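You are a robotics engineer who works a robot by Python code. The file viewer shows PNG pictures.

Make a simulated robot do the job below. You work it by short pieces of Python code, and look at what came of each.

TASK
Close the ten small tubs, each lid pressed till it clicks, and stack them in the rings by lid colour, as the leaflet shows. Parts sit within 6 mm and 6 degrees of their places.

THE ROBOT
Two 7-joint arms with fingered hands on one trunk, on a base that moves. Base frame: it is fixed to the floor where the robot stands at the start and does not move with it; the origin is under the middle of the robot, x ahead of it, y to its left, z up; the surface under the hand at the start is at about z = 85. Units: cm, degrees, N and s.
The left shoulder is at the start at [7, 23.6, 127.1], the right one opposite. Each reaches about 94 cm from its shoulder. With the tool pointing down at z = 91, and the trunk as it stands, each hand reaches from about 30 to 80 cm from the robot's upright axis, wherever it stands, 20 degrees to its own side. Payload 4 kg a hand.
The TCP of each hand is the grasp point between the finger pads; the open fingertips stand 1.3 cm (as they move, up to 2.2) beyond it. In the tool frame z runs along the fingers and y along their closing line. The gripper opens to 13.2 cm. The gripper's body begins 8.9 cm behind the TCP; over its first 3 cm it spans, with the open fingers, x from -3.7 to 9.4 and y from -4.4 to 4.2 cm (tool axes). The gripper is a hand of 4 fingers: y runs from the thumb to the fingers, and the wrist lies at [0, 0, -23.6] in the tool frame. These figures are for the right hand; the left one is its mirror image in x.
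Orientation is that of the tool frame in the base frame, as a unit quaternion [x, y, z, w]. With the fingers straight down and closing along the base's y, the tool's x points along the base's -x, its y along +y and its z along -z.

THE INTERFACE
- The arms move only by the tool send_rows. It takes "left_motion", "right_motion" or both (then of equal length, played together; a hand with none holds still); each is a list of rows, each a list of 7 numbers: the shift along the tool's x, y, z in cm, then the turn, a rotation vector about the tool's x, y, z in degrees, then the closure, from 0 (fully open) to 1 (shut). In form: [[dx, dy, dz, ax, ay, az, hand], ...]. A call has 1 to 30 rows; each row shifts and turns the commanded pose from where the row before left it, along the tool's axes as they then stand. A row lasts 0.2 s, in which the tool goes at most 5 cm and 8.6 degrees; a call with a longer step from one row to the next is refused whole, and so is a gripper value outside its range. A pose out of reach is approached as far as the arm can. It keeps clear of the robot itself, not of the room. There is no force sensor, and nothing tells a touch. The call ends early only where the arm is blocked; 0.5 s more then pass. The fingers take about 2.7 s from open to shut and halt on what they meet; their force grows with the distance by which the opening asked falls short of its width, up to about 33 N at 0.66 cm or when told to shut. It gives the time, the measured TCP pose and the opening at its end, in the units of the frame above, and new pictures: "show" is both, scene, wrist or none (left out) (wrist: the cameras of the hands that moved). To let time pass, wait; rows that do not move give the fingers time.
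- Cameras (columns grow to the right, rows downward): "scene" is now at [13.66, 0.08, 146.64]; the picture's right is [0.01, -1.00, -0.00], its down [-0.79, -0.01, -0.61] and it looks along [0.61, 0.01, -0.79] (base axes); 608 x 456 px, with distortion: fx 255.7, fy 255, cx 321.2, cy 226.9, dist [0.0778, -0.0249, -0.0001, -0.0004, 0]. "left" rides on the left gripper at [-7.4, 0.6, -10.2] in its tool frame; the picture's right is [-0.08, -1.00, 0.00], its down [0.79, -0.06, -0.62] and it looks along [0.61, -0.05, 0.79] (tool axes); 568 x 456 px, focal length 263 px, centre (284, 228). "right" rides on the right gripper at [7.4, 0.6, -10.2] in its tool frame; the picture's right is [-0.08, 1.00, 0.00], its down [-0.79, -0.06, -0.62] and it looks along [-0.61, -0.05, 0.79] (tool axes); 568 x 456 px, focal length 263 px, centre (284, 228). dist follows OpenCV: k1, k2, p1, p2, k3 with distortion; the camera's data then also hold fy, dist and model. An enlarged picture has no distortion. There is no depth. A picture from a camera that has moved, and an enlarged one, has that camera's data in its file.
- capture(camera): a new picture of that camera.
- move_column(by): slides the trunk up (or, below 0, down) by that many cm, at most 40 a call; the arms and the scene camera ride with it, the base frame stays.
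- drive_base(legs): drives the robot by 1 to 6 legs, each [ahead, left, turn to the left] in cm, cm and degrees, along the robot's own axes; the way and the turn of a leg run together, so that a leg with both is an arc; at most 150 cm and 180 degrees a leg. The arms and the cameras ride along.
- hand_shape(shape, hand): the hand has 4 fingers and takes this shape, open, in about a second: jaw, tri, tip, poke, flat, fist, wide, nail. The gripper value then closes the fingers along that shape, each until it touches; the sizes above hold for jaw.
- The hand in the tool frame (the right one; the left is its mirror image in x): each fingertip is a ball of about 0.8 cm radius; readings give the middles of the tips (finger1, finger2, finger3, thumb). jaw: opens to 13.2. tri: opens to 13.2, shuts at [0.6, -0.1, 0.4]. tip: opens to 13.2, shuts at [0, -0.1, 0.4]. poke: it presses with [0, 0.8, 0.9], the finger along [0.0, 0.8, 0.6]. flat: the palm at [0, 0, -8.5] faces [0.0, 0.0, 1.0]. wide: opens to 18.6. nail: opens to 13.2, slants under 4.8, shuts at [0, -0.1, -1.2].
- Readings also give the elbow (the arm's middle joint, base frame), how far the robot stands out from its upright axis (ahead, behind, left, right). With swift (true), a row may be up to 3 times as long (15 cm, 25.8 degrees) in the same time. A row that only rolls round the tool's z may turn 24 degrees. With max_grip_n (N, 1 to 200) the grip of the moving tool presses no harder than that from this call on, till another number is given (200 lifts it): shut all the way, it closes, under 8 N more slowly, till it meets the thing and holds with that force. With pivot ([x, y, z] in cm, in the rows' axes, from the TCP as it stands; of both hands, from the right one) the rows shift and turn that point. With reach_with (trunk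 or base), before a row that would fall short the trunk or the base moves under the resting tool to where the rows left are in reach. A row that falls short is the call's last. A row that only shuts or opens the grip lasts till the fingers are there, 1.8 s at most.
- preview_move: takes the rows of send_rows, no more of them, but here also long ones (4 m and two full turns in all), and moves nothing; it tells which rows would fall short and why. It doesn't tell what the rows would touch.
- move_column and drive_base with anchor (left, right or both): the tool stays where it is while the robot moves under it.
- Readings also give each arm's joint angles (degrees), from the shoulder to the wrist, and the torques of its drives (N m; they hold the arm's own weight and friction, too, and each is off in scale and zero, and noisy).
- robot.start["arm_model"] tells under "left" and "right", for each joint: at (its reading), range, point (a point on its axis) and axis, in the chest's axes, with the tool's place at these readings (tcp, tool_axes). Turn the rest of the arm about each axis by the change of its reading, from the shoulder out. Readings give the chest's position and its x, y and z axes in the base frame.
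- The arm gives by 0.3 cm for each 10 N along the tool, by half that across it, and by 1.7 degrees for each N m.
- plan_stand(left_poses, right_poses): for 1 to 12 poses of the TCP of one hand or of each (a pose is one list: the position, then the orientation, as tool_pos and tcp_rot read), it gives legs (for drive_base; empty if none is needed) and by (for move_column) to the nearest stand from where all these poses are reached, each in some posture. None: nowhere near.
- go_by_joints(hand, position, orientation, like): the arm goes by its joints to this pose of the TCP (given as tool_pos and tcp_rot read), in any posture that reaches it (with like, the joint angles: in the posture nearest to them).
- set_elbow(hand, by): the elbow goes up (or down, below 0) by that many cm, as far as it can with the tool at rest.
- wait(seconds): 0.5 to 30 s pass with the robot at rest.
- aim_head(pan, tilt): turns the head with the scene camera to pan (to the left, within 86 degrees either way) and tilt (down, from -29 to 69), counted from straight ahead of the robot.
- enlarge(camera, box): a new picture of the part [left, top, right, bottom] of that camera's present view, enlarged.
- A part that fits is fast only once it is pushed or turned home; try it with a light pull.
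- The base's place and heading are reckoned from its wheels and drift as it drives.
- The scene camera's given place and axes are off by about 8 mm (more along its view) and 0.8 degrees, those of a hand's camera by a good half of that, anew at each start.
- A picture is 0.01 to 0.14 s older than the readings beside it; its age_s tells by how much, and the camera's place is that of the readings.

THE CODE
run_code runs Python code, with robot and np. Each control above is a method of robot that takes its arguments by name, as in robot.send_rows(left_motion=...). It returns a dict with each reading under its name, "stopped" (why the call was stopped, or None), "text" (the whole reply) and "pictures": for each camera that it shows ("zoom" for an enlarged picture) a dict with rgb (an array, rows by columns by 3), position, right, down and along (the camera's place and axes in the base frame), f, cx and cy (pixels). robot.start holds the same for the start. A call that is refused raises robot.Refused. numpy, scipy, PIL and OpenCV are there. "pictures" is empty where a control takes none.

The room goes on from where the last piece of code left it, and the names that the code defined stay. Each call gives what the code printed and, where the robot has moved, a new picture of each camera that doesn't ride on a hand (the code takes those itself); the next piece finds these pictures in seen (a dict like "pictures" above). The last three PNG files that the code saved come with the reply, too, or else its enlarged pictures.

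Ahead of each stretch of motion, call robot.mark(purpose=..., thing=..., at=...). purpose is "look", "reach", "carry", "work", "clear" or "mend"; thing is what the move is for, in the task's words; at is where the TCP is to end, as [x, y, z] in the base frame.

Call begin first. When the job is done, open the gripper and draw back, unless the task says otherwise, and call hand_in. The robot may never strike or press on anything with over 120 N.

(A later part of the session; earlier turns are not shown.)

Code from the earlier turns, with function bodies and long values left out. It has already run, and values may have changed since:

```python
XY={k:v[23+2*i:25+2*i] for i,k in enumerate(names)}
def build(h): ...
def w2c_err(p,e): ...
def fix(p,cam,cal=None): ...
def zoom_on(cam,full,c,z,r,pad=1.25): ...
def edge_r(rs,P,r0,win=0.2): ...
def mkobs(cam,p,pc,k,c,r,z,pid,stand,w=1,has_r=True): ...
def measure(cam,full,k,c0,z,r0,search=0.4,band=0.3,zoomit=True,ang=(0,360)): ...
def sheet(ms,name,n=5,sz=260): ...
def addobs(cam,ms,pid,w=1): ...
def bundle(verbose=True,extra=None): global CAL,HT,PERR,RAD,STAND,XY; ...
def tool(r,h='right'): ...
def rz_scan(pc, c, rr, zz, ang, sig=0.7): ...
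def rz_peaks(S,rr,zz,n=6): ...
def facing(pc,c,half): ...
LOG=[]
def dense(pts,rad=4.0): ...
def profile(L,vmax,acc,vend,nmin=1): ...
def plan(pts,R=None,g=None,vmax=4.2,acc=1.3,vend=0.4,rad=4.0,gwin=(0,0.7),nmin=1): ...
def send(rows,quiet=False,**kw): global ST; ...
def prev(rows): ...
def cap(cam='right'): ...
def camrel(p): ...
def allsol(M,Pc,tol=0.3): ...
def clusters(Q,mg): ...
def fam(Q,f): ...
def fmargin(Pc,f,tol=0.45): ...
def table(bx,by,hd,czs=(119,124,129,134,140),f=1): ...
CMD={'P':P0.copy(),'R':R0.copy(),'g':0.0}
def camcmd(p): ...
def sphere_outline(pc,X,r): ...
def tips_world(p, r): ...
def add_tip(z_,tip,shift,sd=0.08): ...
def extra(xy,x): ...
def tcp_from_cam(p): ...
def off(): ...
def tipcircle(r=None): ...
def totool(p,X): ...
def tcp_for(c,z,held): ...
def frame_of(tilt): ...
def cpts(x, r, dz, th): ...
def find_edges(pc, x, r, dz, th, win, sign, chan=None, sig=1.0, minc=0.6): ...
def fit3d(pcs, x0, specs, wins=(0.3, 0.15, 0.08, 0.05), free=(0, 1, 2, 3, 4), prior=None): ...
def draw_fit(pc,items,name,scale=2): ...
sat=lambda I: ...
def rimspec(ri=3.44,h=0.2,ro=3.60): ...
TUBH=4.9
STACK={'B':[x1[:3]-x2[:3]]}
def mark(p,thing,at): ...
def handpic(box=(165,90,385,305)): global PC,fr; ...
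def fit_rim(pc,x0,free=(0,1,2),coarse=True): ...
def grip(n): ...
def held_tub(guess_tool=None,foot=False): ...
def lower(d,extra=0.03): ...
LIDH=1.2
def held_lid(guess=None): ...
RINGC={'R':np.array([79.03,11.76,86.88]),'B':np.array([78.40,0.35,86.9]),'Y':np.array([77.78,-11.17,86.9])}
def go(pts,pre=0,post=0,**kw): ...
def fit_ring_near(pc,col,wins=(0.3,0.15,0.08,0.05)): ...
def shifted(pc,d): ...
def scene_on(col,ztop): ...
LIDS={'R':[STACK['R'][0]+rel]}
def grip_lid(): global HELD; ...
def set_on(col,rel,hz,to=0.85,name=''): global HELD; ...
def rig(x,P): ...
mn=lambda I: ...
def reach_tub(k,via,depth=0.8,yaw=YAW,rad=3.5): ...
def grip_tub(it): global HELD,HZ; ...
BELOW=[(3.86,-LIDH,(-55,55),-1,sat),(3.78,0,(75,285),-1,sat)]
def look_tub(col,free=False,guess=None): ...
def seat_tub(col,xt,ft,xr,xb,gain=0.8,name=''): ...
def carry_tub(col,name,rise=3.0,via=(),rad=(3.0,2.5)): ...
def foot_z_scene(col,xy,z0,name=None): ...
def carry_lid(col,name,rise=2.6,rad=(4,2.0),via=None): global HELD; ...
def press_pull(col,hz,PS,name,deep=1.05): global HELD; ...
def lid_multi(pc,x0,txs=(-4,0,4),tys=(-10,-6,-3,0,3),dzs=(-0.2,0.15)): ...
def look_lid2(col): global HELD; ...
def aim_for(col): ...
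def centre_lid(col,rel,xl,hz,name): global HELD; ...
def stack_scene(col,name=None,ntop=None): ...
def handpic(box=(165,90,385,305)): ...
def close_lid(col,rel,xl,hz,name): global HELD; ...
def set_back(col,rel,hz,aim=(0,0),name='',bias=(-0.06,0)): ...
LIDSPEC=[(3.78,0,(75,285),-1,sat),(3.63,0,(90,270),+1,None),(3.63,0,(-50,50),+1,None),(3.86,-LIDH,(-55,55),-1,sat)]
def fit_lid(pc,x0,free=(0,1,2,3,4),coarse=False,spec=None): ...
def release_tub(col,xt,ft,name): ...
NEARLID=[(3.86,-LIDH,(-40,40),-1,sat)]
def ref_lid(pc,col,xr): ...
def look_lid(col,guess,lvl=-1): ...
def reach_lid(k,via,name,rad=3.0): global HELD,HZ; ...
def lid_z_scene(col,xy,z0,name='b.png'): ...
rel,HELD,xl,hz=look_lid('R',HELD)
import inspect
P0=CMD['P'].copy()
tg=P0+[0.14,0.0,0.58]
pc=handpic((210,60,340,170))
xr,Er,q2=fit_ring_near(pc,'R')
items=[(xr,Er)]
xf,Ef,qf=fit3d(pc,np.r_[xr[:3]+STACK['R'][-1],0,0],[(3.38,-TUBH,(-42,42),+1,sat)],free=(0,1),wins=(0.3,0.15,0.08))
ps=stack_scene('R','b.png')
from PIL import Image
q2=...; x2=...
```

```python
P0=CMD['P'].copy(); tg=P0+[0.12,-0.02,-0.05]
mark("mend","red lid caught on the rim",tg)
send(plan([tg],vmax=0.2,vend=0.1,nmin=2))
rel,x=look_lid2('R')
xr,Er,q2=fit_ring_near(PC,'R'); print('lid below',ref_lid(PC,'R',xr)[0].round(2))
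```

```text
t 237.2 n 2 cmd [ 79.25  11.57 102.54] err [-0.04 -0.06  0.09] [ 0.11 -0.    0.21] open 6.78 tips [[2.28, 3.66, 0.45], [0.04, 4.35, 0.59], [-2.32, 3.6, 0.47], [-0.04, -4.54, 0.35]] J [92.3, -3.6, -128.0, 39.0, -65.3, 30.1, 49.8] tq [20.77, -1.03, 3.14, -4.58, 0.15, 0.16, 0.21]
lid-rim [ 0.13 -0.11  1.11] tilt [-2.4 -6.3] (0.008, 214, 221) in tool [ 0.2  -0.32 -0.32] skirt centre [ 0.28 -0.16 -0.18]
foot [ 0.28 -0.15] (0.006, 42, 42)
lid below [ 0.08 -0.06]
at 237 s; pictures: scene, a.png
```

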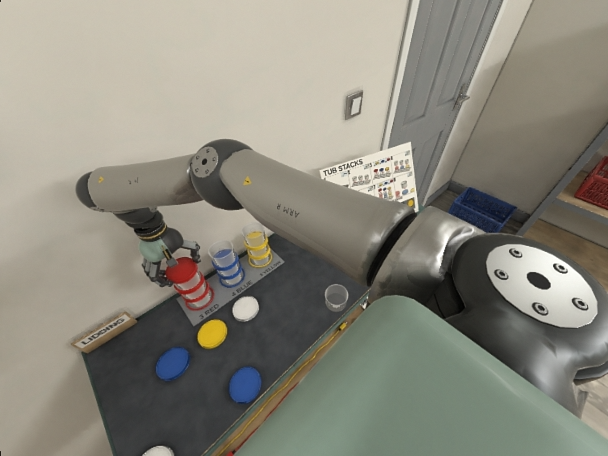

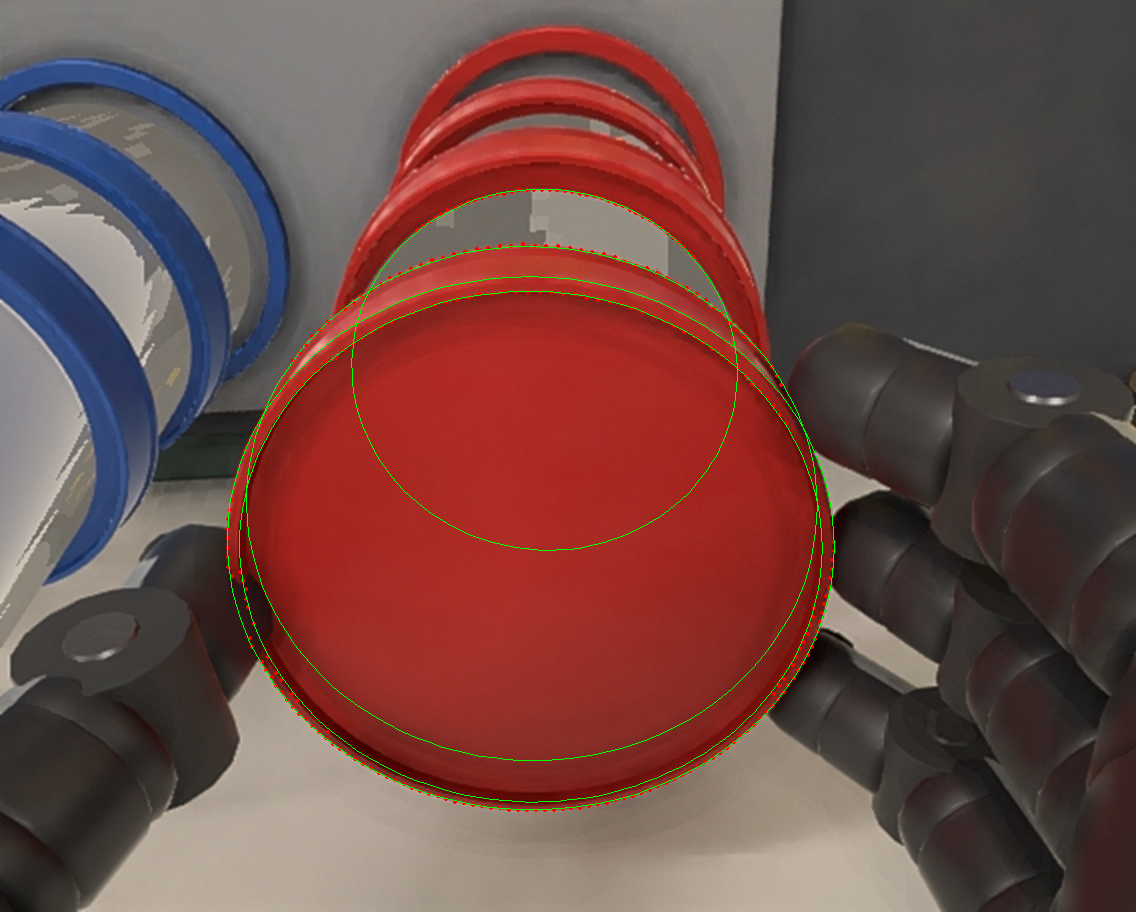

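```python
P0=CMD['P'].copy(); tg=P0+[-0.02,0,-0.72]
mark("mend","red lid onto the tub",tg)
send(plan([tg],vmax=0.25,vend=0.15))
rel,x=look_lid2('R')
rim=RINGC['R']+STACK['R'][-1]
z=lid_z_scene('R',rim[:2]+rel[:2]-[0.06,0],rim[2]+rel[2]); print('scene: lid top above rim (all, near, far)',np.round(np.array(z[:3])-rim[2],2),z[3:])
```

```text
t 238.3 n 3 cmd [ 79.23  11.57 101.82] err [-0.02  0.01  0.01] [0.12 0.11 0.21] open 6.75 tips [[2.27, 3.85, 0.6], [0.02, 4.25, 0.54], [-2.32, 3.6, 0.47], [-0.04, -4.54, 0.35]] J [91.4, -3.9, -128.2, 38.2, -64.7, 30.0, 49.8] tq [19.73, -0.29, 2.87, -3.73, 0.08, -0.17, 0.24]
lid-rim [ 0.1  -0.17  0.49] tilt [ 0.9 -3.3] (0.013, 174, 212) in tool [ 0.18 -0.34 -0.41] skirt centre [ 0.18 -0.15 -0.81]
foot [ 0.28 -0.18] (0.005, 42, 42)
scene: lid top above rim (all, near, far) [0.66 0.61 0.68] ((0.027, 57, 104), np.float64(0.07))
at 238 s; pictures: scene, a.png, b.png
```

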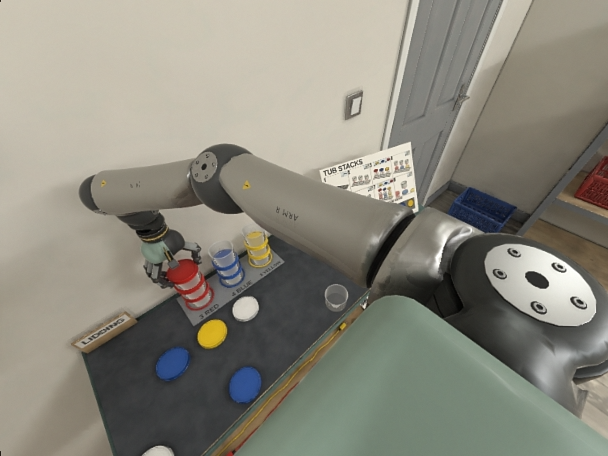

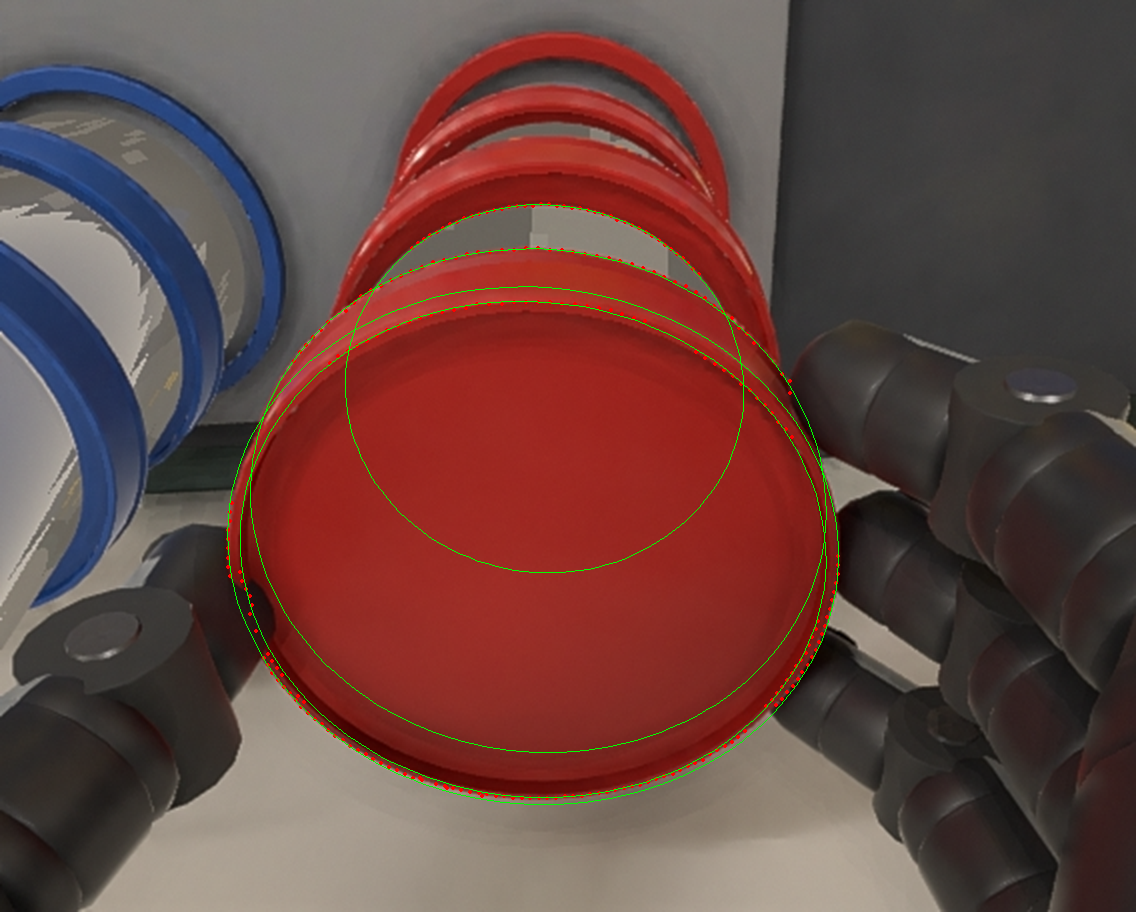

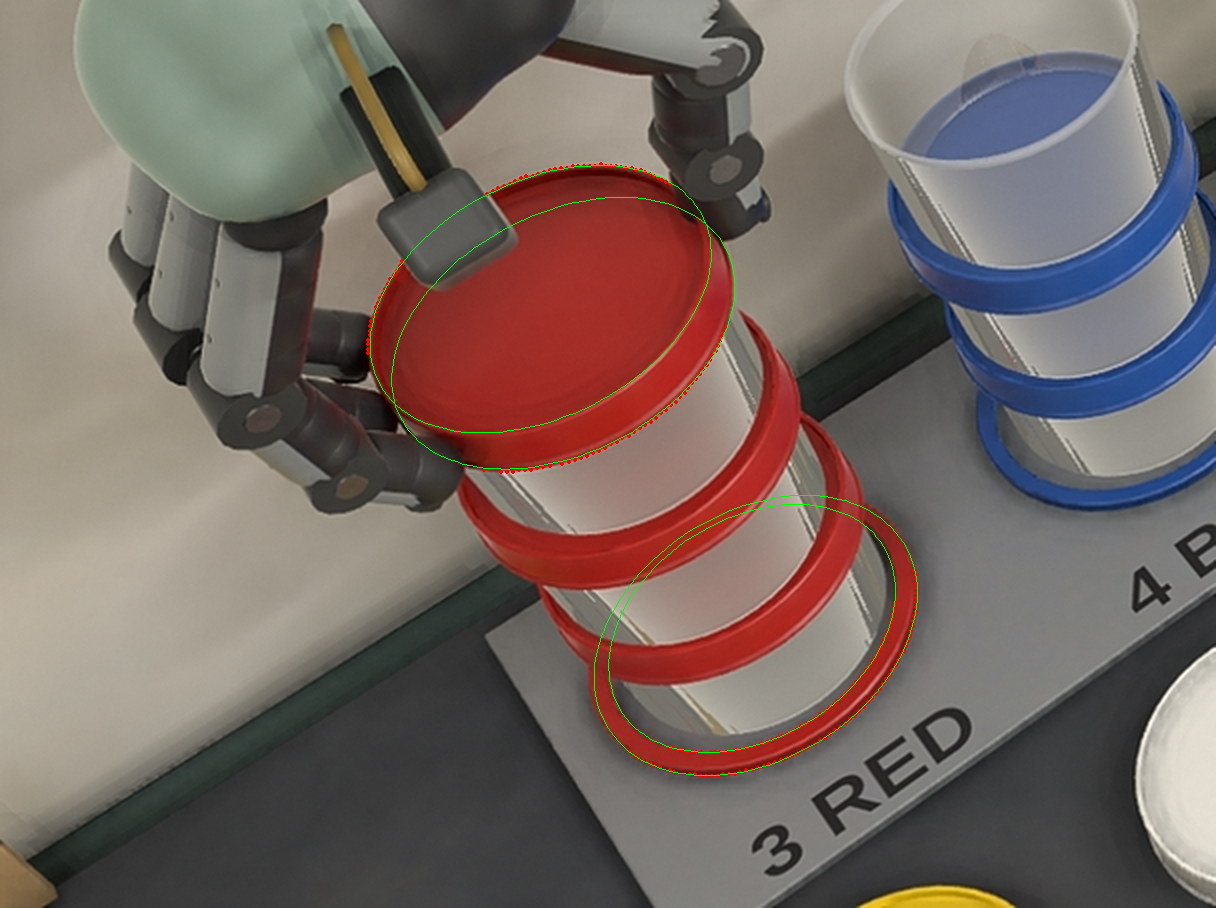

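```python
PS=CMD['P']+[0,0,0.05]
tg=CMD['P']-[0,0,0.3]; mark("work","red lid onto the tub",tg)
send(plan([tg],vmax=0.25,vend=0.15))
rel,HELD,xl,hz=look_lid('R',HELD)
x,E,q=lid_multi(PC,xl[:3],txs=(-2,0,2),tys=(-4,-2,0,2)); print(x.round(2),q)
```

```text
t 239.0 n 2 cmd [ 79.23  11.57 101.52] err [-0.05 -0.17  0.2 ] [ 0.11 -0.    0.21] open 6.75 tips [[2.27, 3.85, 0.6], [0.02, 4.25, 0.54], [-2.32, 3.6, 0.47], [-0.04, -4.54, 0.35]] J [91.2, -4.0, -128.4, 37.8, -64.6, 30.2, 49.7] tq [17.78, -1.06, 2.29, -3.66, 0.09, 0.09, 0.18]
hand: lid-rim [ 0.11 -0.09  0.43] tilt [-0.5 -0.3] in tool [ 0.13 -0.3  -0.48] (0.008, 181, 188) (0.007, 84, 84) lid below moved [ 0.01 -0.03] (0.008, 31, 33) off [ 0.01 -0.07  0.17]
scene: lid top above rim (all, near, far) [0.51 0.5  0.62] ((0.013, 70, 97), np.float64(0.03))
[ 79.09  11.21 102.17  -0.49  -0.19] (0.01, 189, 215)
at 239 s; pictures: scene, a.png, b.png
```

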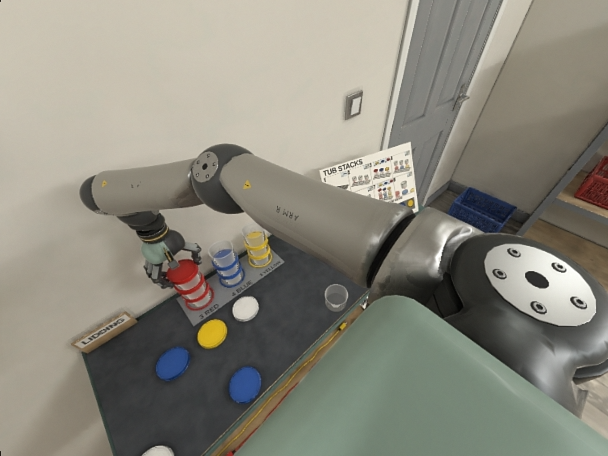

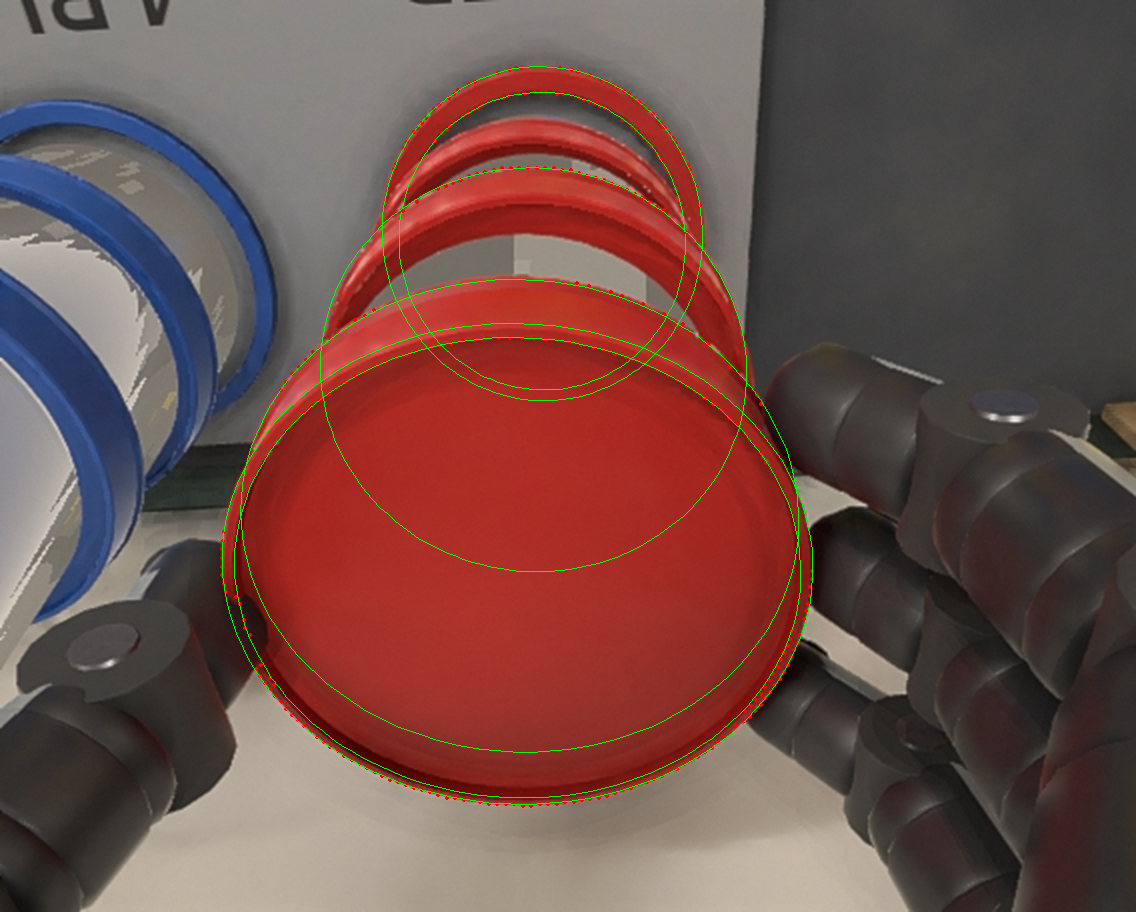

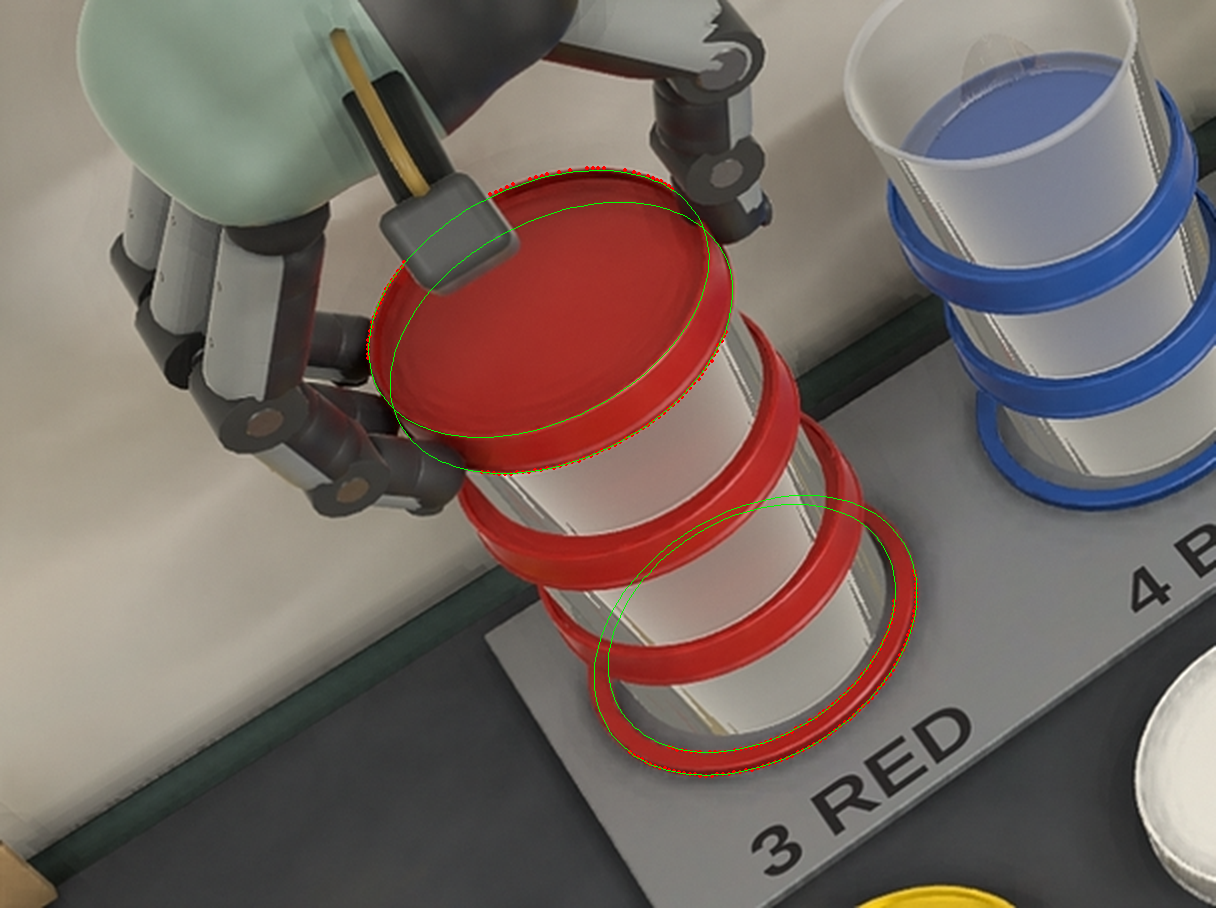

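```python
for i,l in enumerate(LOG):
    if 95.5<l[0][2]<99.5 and l[0][0]>77 and l[3]['right_opening']>6.4: print(i,l[0].round(2),'z meas',round(l[0][2]+l[1][2],2),'err',l[1].round(2),l[3]['right_opening'],[t[2] for t in l[3]['right_fingertips']],l[3]['right_joint torques'][0])
```

```text
55 [ 77.63 -11.24  95.69] z meas 95.79 err [-0.   -0.14  0.1 ] 8.88 [0.47, 0.67, 0.61, 0.43] 20.88
65 [78.88 11.57 95.5 ] z meas 95.54 err [ 0.06 -0.    0.04] 8.89 [0.55, 0.63, 0.59, 0.4] 20.87
68 [79.23 11.44 98.61] z meas 98.67 err [-0.28 -0.17  0.06] 6.99 [0.52, 0.55, 0.5, 0.51] 21.25
69 [79.36 11.52 96.88] z meas 97.34 err [-0.14 -0.2   0.46] 6.97 [0.52, 0.6, 0.4, 0.51] 16.53
70 [79.44 11.66 97.53] z meas 97.52 err [-0.15 -0.01 -0.01] 7.01 [0.52, 0.6, 0.4, 0.51] 21.14
71 [79.44 11.66 96.78] z meas 97.02 err [-0.2  -0.32  0.24] 6.95 [0.52, 0.6, 0.4, 0.51] 18.35
72 [79.44 11.66 96.38] z meas 96.77 err [-0.14 -0.16  0.39] 6.94 [0.52, 0.6, 0.4, 0.51] 18.21
73 [79.44 11.66 95.78] z meas 96.56 err [-0.12 -0.12  0.78] 6.75 [0.54, 0.6, 0.4, 0.28] 13.92
74 [79.44 11.66 97.43] z meas 97.46 err [-0.24 -0.32  0.03] 6.75 [0.47, 0.6, 0.4, 0.28] 21.11
75 [79.36 11.66 96.61] z meas 96.83 err [-0.2  -0.07  0.22] 6.75 [0.47, 0.6, 0.4, 0.28] 20.12
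76 [79.36 11.66 96.61] z meas 96.78 err [-0.21 -0.1   0.17] 9.37 [0.61, 0.54, 0.51, 0.4] 21.05
79 [78.22  0.24 98.58] z meas 98.7 err [-0.26 -0.19  0.12] 6.86 [0.54, 0.53, 0.51, 0.27] 20.93
80 [78.31  0.27 98.42] z meas 98.61 err [-0.18 -0.28  0.19] 6.86 [0.54, 0.53, 0.51, 0.27] 20.59
81 [78.38  0.25 98.36] z meas 98.52 err [-0.25 -0.19  0.16] 6.86 [0.54, 0.53, 0.51, 0.27] 21.11
82 [78.38  0.25 96.98] z meas 97.32 err [ 0.01 -0.18  0.34] 6.85 [0.5, 0.53, 0.51, 0.27] 19.29
83 [78.38  0.25 96.13] z meas 97.07 err [ 0.06 -0.3   0.94] 6.76 [0.45, 0.55, 0.51, 0.35] 12.53
84 [78.38  0.25 97.78] z meas 97.83 err [-0.19 -0.11  0.05] 6.76 [0.45, 0.55, 0.51, 0.35] 21.01
85 [78.32  0.27 96.98] z meas 97.18 err [-0.14 -0.21  0.2 ] 6.76 [0.45, 0.55, 0.51, 0.35] 19.55
86 [78.32  0.27 96.98] z meas 97.17 err [-0.16 -0.07  0.19] 9.39 [0.58, 0.46, 0.44, 0.36] 21.15
89 [ 77.95 -11.31  98.53] z meas 98.54 err [-0.2  -0.11  0.01] 6.83 [0.55, 0.51, 0.5, 0.45] 21.26
90 [ 77.95 -11.31  96.91] z meas 97.01 err [-0.1  -0.13  0.1 ] 6.83 [0.55, 0.51, 0.5, 0.45] 18.76
91 [ 77.95 -11.31  96.06] z meas 96.91 err [ 0.09 -0.08  0.85] 6.73 [0.55, 0.52, 0.5, 0.33] 13.86
92 [ 77.95 -11.31  97.71] z meas 97.92 err [-0.3  -0.12  0.21] 6.74 [0.55, 0.52, 0.5, 0.33] 20.46
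93 [ 77.96 -11.38  96.77] z meas 97.07 err [0.05 0.05 0.3 ] 6.74 [0.55, 0.52, 0.5, 0.33] 19.18
94 [ 77.96 -11.38  96.77] z meas 96.91 err [-0.18 -0.1   0.14] 9.43 [0.61, 0.59, 0.47, 0.5] 21.18
at 239 s; pictures: none, as the robot has not moved
```

```python
P0=CMD['P'].copy(); tg=np.r_[P0[0]+0.03,P0[1]-0.03,102.12]
mark("mend","take the red lid higher on its skirt",tg)
rows=plan([P0+[0,0,0.25]],vmax=0.3); rows+=[[0,0,0,0,0,0,0.36]]
send(rows,max_grip_n=8,quiet=True)
send(plan([tg],vmax=0.3))
rel,it,xl,hz=look_lid('R',np.r_[HELD[:2],0.0])
```

```text
t 241.2 n 2 cmd [ 79.26  11.54 102.12] err [-0.14  0.01 -0.06] [ 0.11 -0.    0.21] open 8.42 tips [[2.3, 5.02, 0.42], [0.0, 5.06, 0.59], [-2.26, 5.01, 0.55], [0.02, -5.21, 0.41]] J [91.8, -3.5, -127.7, 39.1, -65.0, 29.5, 50.0] tq [21.16, -0.67, 3.02, -4.53, 0.03, 0.16, 0.23]
hand: lid-rim [ 0.08 -0.15  0.52] tilt [ 0.  -1.4] in tool [ 0.07 -0.38 -0.23] (0.007, 180, 189) (0.007, 85, 85) lid below moved [ 0.06 -0.07] (0.015, 36, 39) off [-0.22  0.01 -0.09]
scene: lid top above rim (all, near, far) [0.55 0.54 0.58] ((0.016, 90, 108), np.float64(0.13))
at 241 s; pictures: scene, a.png, b.png
```

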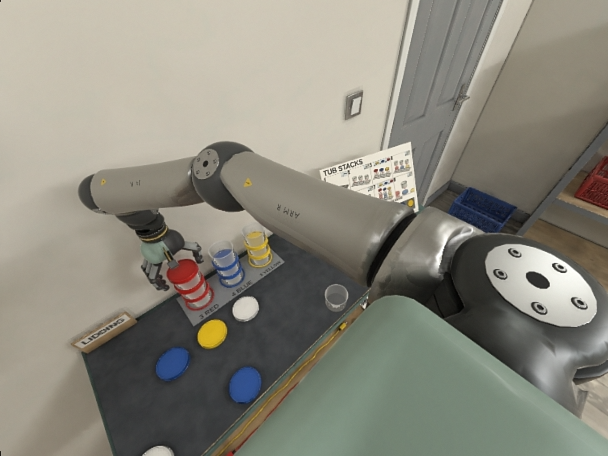

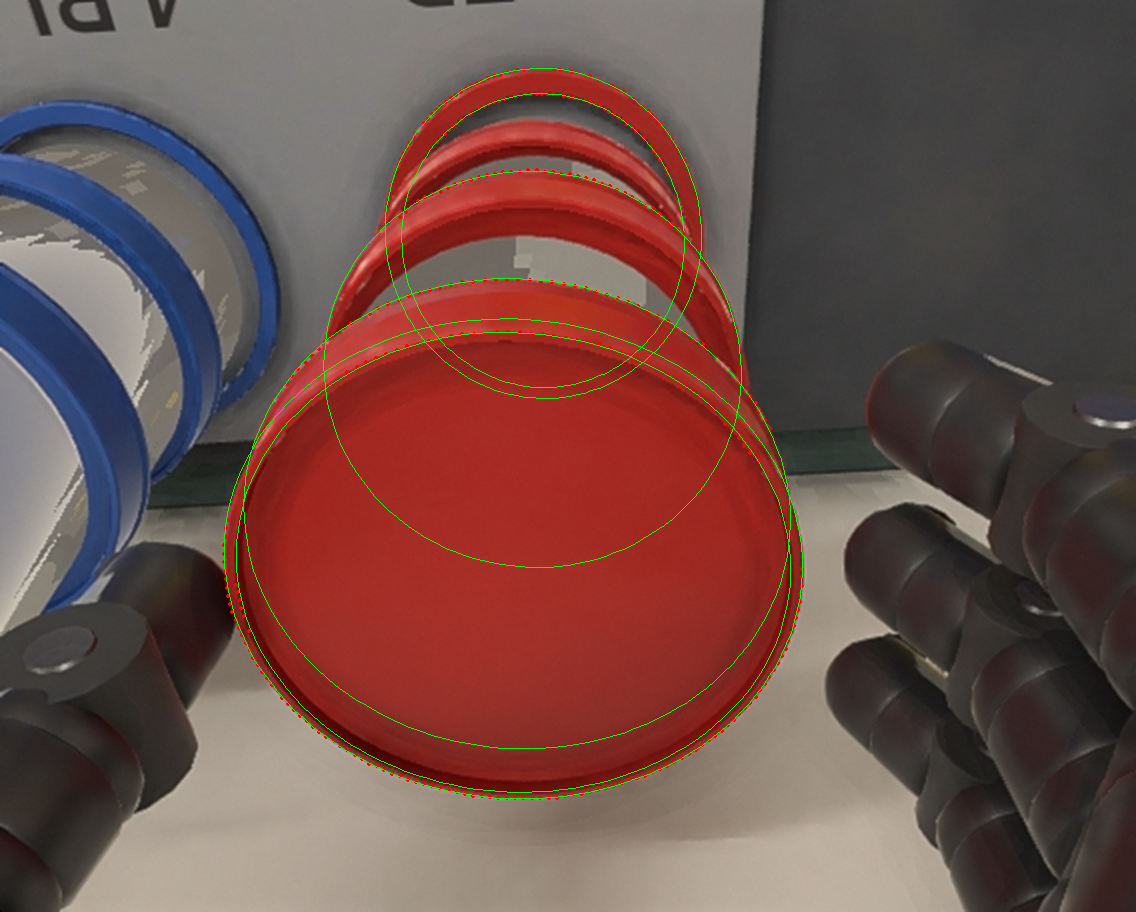

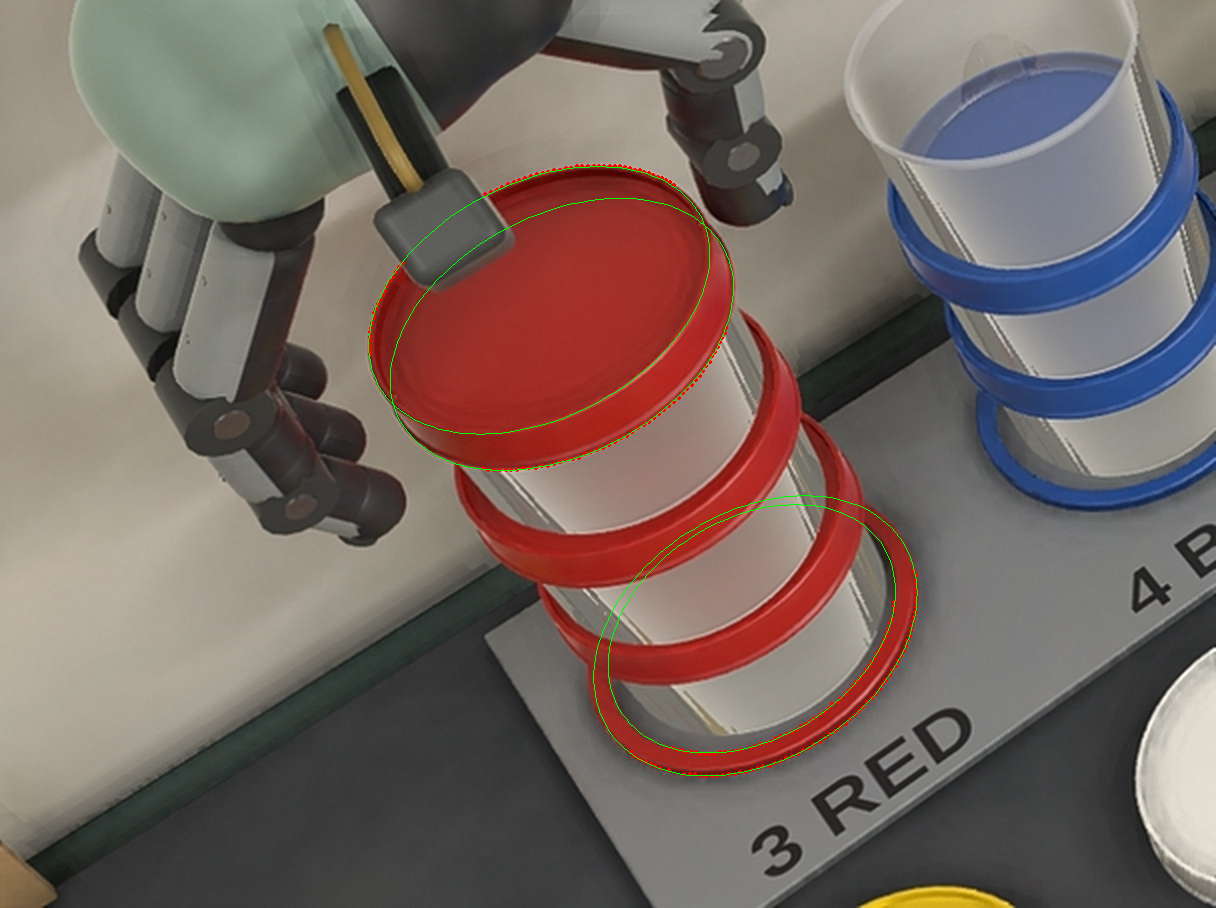

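```python
mark("reach","red lid",CMD['P'])
grip(8); HELD=it.copy(); HELD[1]=-0.28
rel,hz,ok=press_pull('R',0.55,CMD['P']-[0,0,0.1],"red lid"); print(ok)
```

```text
t 242.3 n 1 cmd [ 79.26  11.54 102.12] err [-0.15  0.02 -0.09] [ 0.11 -0.    0.21] open 7.23 tips [[2.32, 3.77, 0.5], [-0.03, 4.69, 0.52], [-2.31, 3.82, 0.53], [-0.04, -5.12, 0.43]] J [91.7, -3.6, -127.8, 39.1, -65.0, 29.5, 49.9] tq [20.97, -0.77, 3.12, -4.47, 0.05, -0.01, 0.23]
tipcircle (array([-0.04, -0.3 ,  4.81]), array([-0.1 ,  0.19, -0.1 ,  0.01]))
t 243.8 n 5 cmd [ 79.26  11.54 100.97] err [-0.11  0.    0.71] [-0.01 -0.46  0.21] open 6.67 tips [[2.29, 3.59, 0.52], [-0.01, 4.25, 0.49], [-2.3, 3.6, 0.53], [0.07, -4.83, 0.36]] J [90.9, -4.0, -128.3, 37.6, -64.4, 29.8, 49.6] tq [12.15, -0.61, 1.61, -1.59, 0.08, -0.21, 0.25]
hand: lid-rim [ 0.2  -0.06  0.22] tilt [-0.3 -1.2] in tool [ 0.06 -0.31 -0.37] (0.009, 179, 188) (0.006, 85, 85) lid below moved [ 0.08 -0.07] (0.008, 34, 37) off [-0.05 -0.07  0.62]
scene: lid top above rim (all, near, far) [0.41 0.41 0.45] ((0.038, 46, 106), np.float64(0.11))
foot pressed -4.71 (0.009, 28, 37)
t 244.9 n 3 cmd [ 79.26  11.54 102.62] err [-0.25 -0.08 -0.01] [-0.   -0.11  0.21] open 6.67 tips [[2.29, 3.59, 0.52], [-0.01, 4.25, 0.49], [-2.3, 3.6, 0.53], [0.07, -4.83, 0.36]] J [92.2, -3.1, -127.1, 39.7, -65.6, 29.2, 49.8] tq [20.88, -0.86, 3.02, -4.46, 0.04, 0.17, 0.22]
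hand: lid-rim [ 0.15 -0.14  1.05] tilt [-0.5 -0.7] in tool [ 0.05 -0.33 -0.28] (0.007, 174, 181) (0.001, 36, 36) lid below moved [ 0.08 -0.11] (0.011, 34, 37) off [-0.23 -0.02 -0.11]
scene: lid top above rim (all, near, far) [1.13 1.13 1.12] ((0.027, 64, 99), np.float64(0.14))
lid rose 0.71 foot rose 0.66 (0.02, 28, 34)
True
at 245 s; pictures: scene, a.png, b.png, c.png
```

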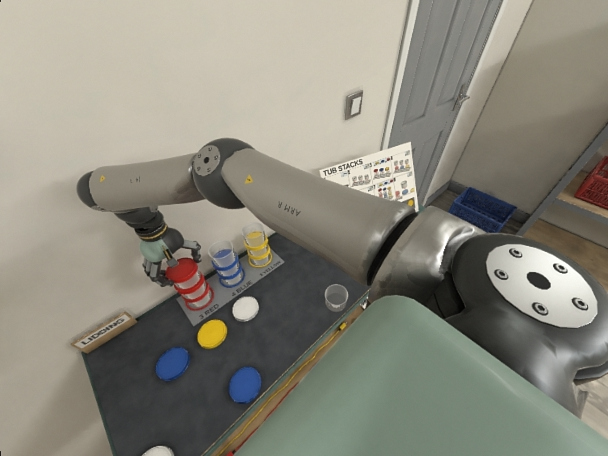

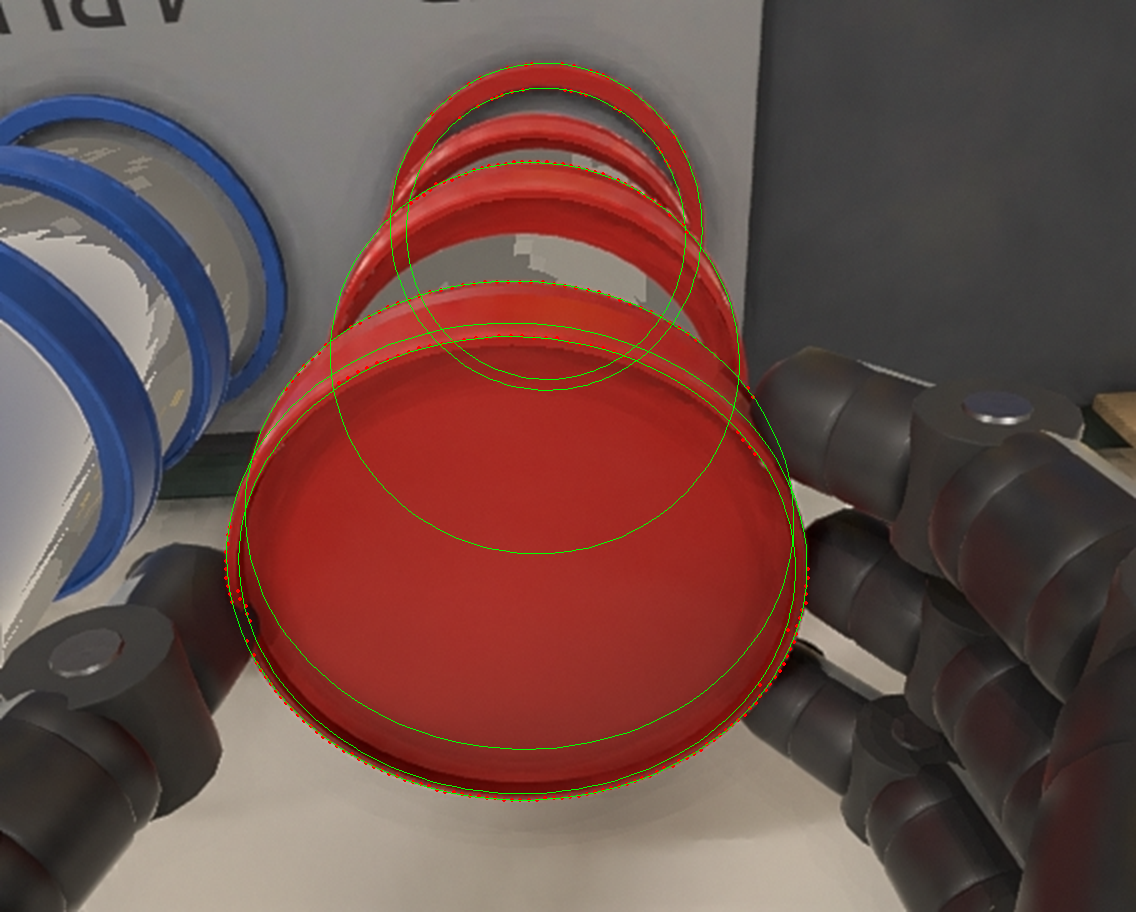

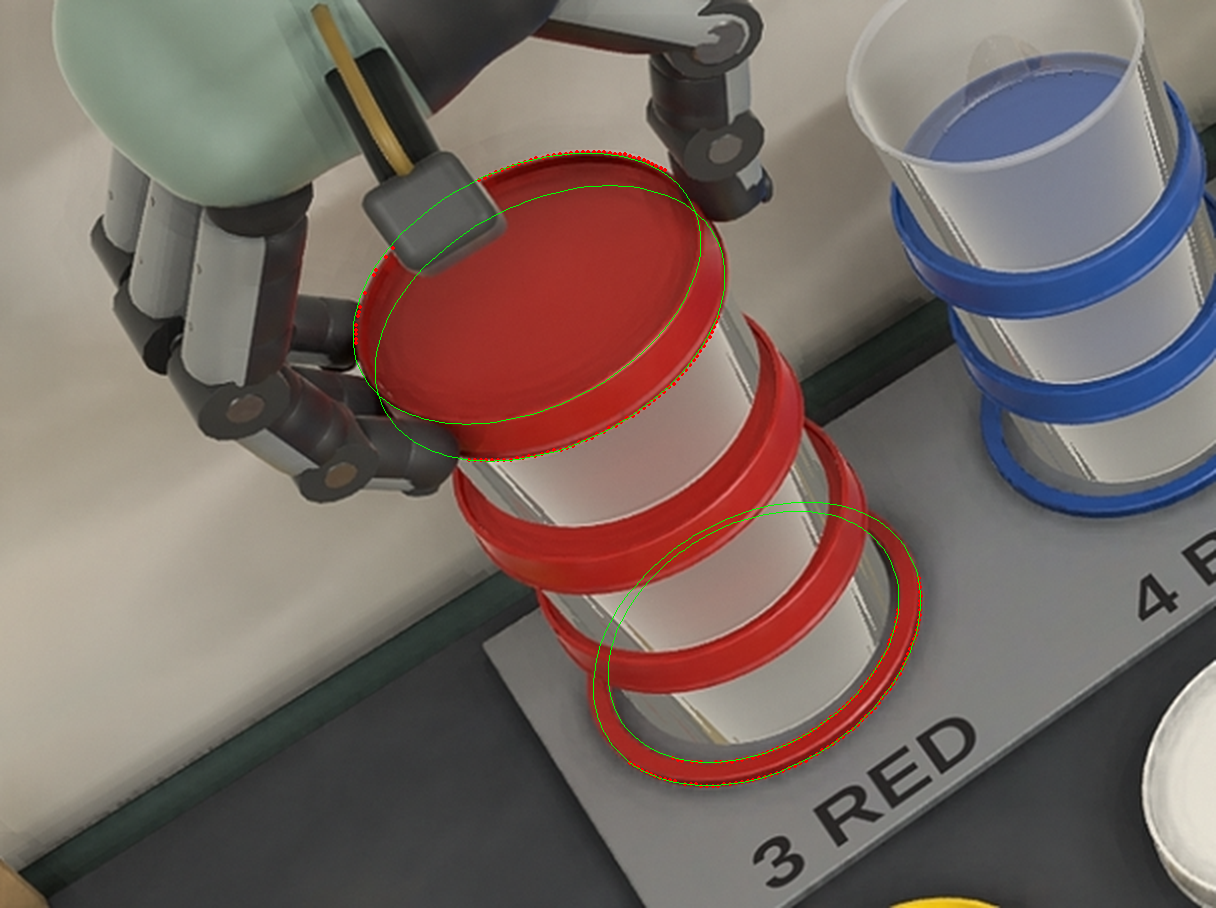

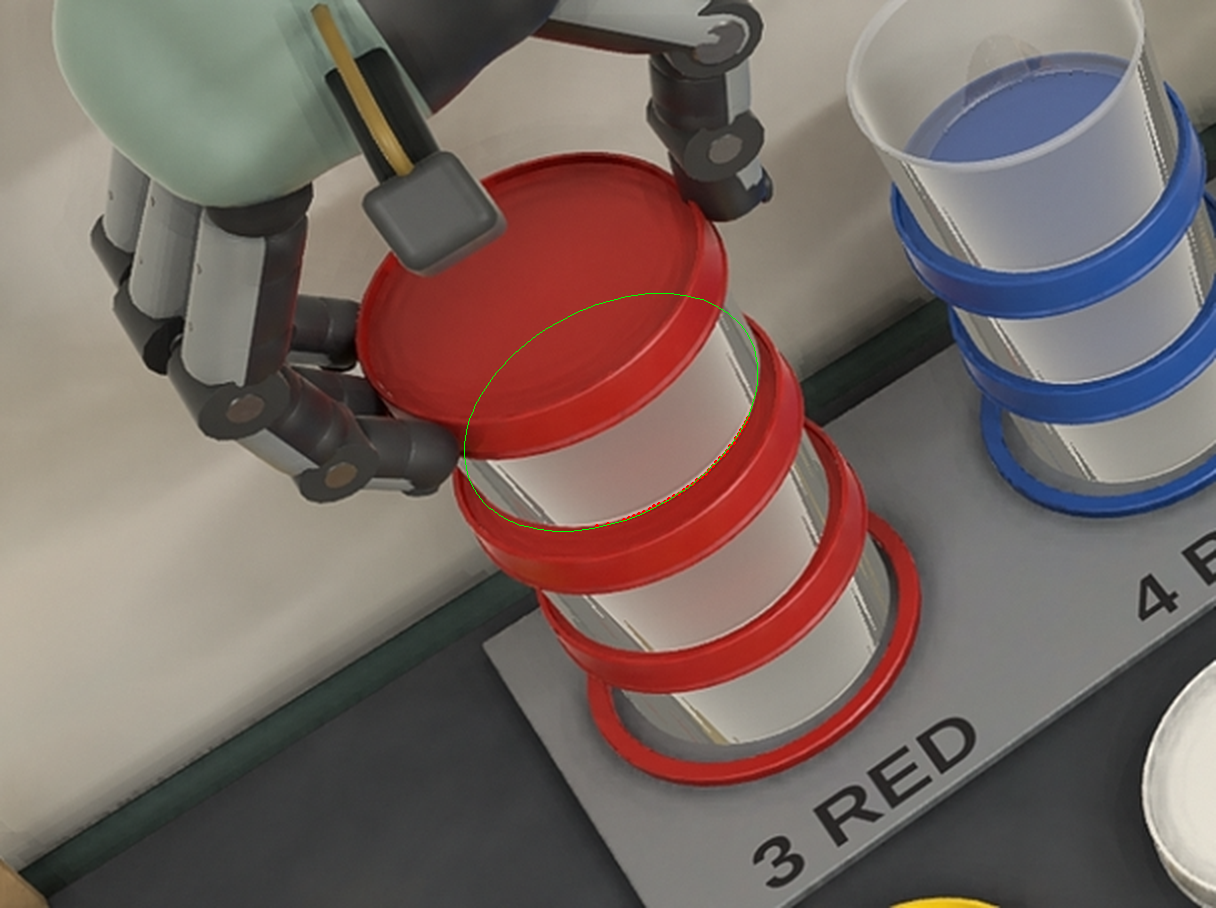

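```python
h=set_back('R',rel,hz,aim=(-0.06,-0.06),name="closed red tub",bias=(-0.04,0))
ps=stack_scene('R','c.png')
print(XY)
```

```text
set back by [-0.09  0.05 -0.75]
t 247.2 n 1 cmd [ 79.17  11.59 101.87] err [-0.2  -0.09  0.07] [-0.   -0.11  0.21] open 9.35 tips [[2.31, 5.41, 0.53], [0.0, 5.45, 0.55], [-2.31, 5.52, 0.54], [-0.05, -5.72, 0.44]] J [91.6, -3.2, -127.1, 39.6, -65.2, 28.7, 49.9] tq [21.33, -0.66, 3.22, -4.15, 0.08, 0.09, 0.21]
hand: lid-rim [-0.07 -0.08  0.65] tilt [-0.2 -1.4] in tool [ 0.07 -0.35 -0.34] (0.007, 183, 190) (0.007, 69, 69) lid below moved [ 0.08 -0.09] (0.01, 35, 39) off [-0.12 -0.12  0.17]
scene: lid top above rim (all, near, far) [0.58 0.56 0.61] ((0.032, 45, 92), np.float64(0.15))
closed at [-0.18 -0.08 15.36] height 0.58 tilt [-0.2 -1.4]
R 0 z 5.21 xy at nominal z [0.05, -0.17] foot z 0.04 lid-foot 5.17 (0.018, 47, 66)
R 1 z 10.38 xy at nominal z [-0.02, -0.07] foot z 5.18 lid-foot 5.2 (0.035, 20, 61)
R near/far 15.58 15.61
R 2 z 15.6 xy at nominal z [-0.01, -0.18] foot z 10.33 lid-foot 5.26 (0.03, 45, 90)
{'B1': array([66.36179994, 25.52661439]), 'B2': array([58.0568019 , 37.02482188]), 'B3': array([56.07814845,  4.1447542 ]), 'B4': array([47.97066457, 15.64893349]), 'R1': array([67.02203889, 36.47763446]), 'R2': array([56.7315268 , 15.11030231]), 'R3': array([48.63108756, 26.6025005 ]), 'RB': array([78.20661789, -0.20200953]), 'RR': array([78.87273786, 11.25878426]), 'RY': array([ 77.66699924, -11.67224199]), 'T00': array([46.6687358 , -6.28070288]), 'T01': array([ 45.78408219, -17.53512574]), 'T02': array([ 45.34803767, -28.21625767]), 'T10': array([55.43196926, -6.79886357]), 'T11': array([ 54.76641519, -17.76732599]), 'T12': array([ 54.11453216, -28.74547876]), 'T20': array([64.35380665, -7.34223708]), 'T21': array([ 63.71789867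, -18.31395137]), 'T22': array([ 63.04339841, -29.26602605]), 'T32': array([ 74.04357912, -27.90920037]), 'W1': array([65.0348064 ,  3.60356398]), 'W2': array([49.28983911, 37.56254578]), 'Y1': array([65.68954416, 14.57178853]), 'Y2': array([46.99118214,  4.53866232]), 'Y3': array([78.5470075 , 27.85938859])}
at 247 s; pictures: scene, a.png, b.png, c.png
```

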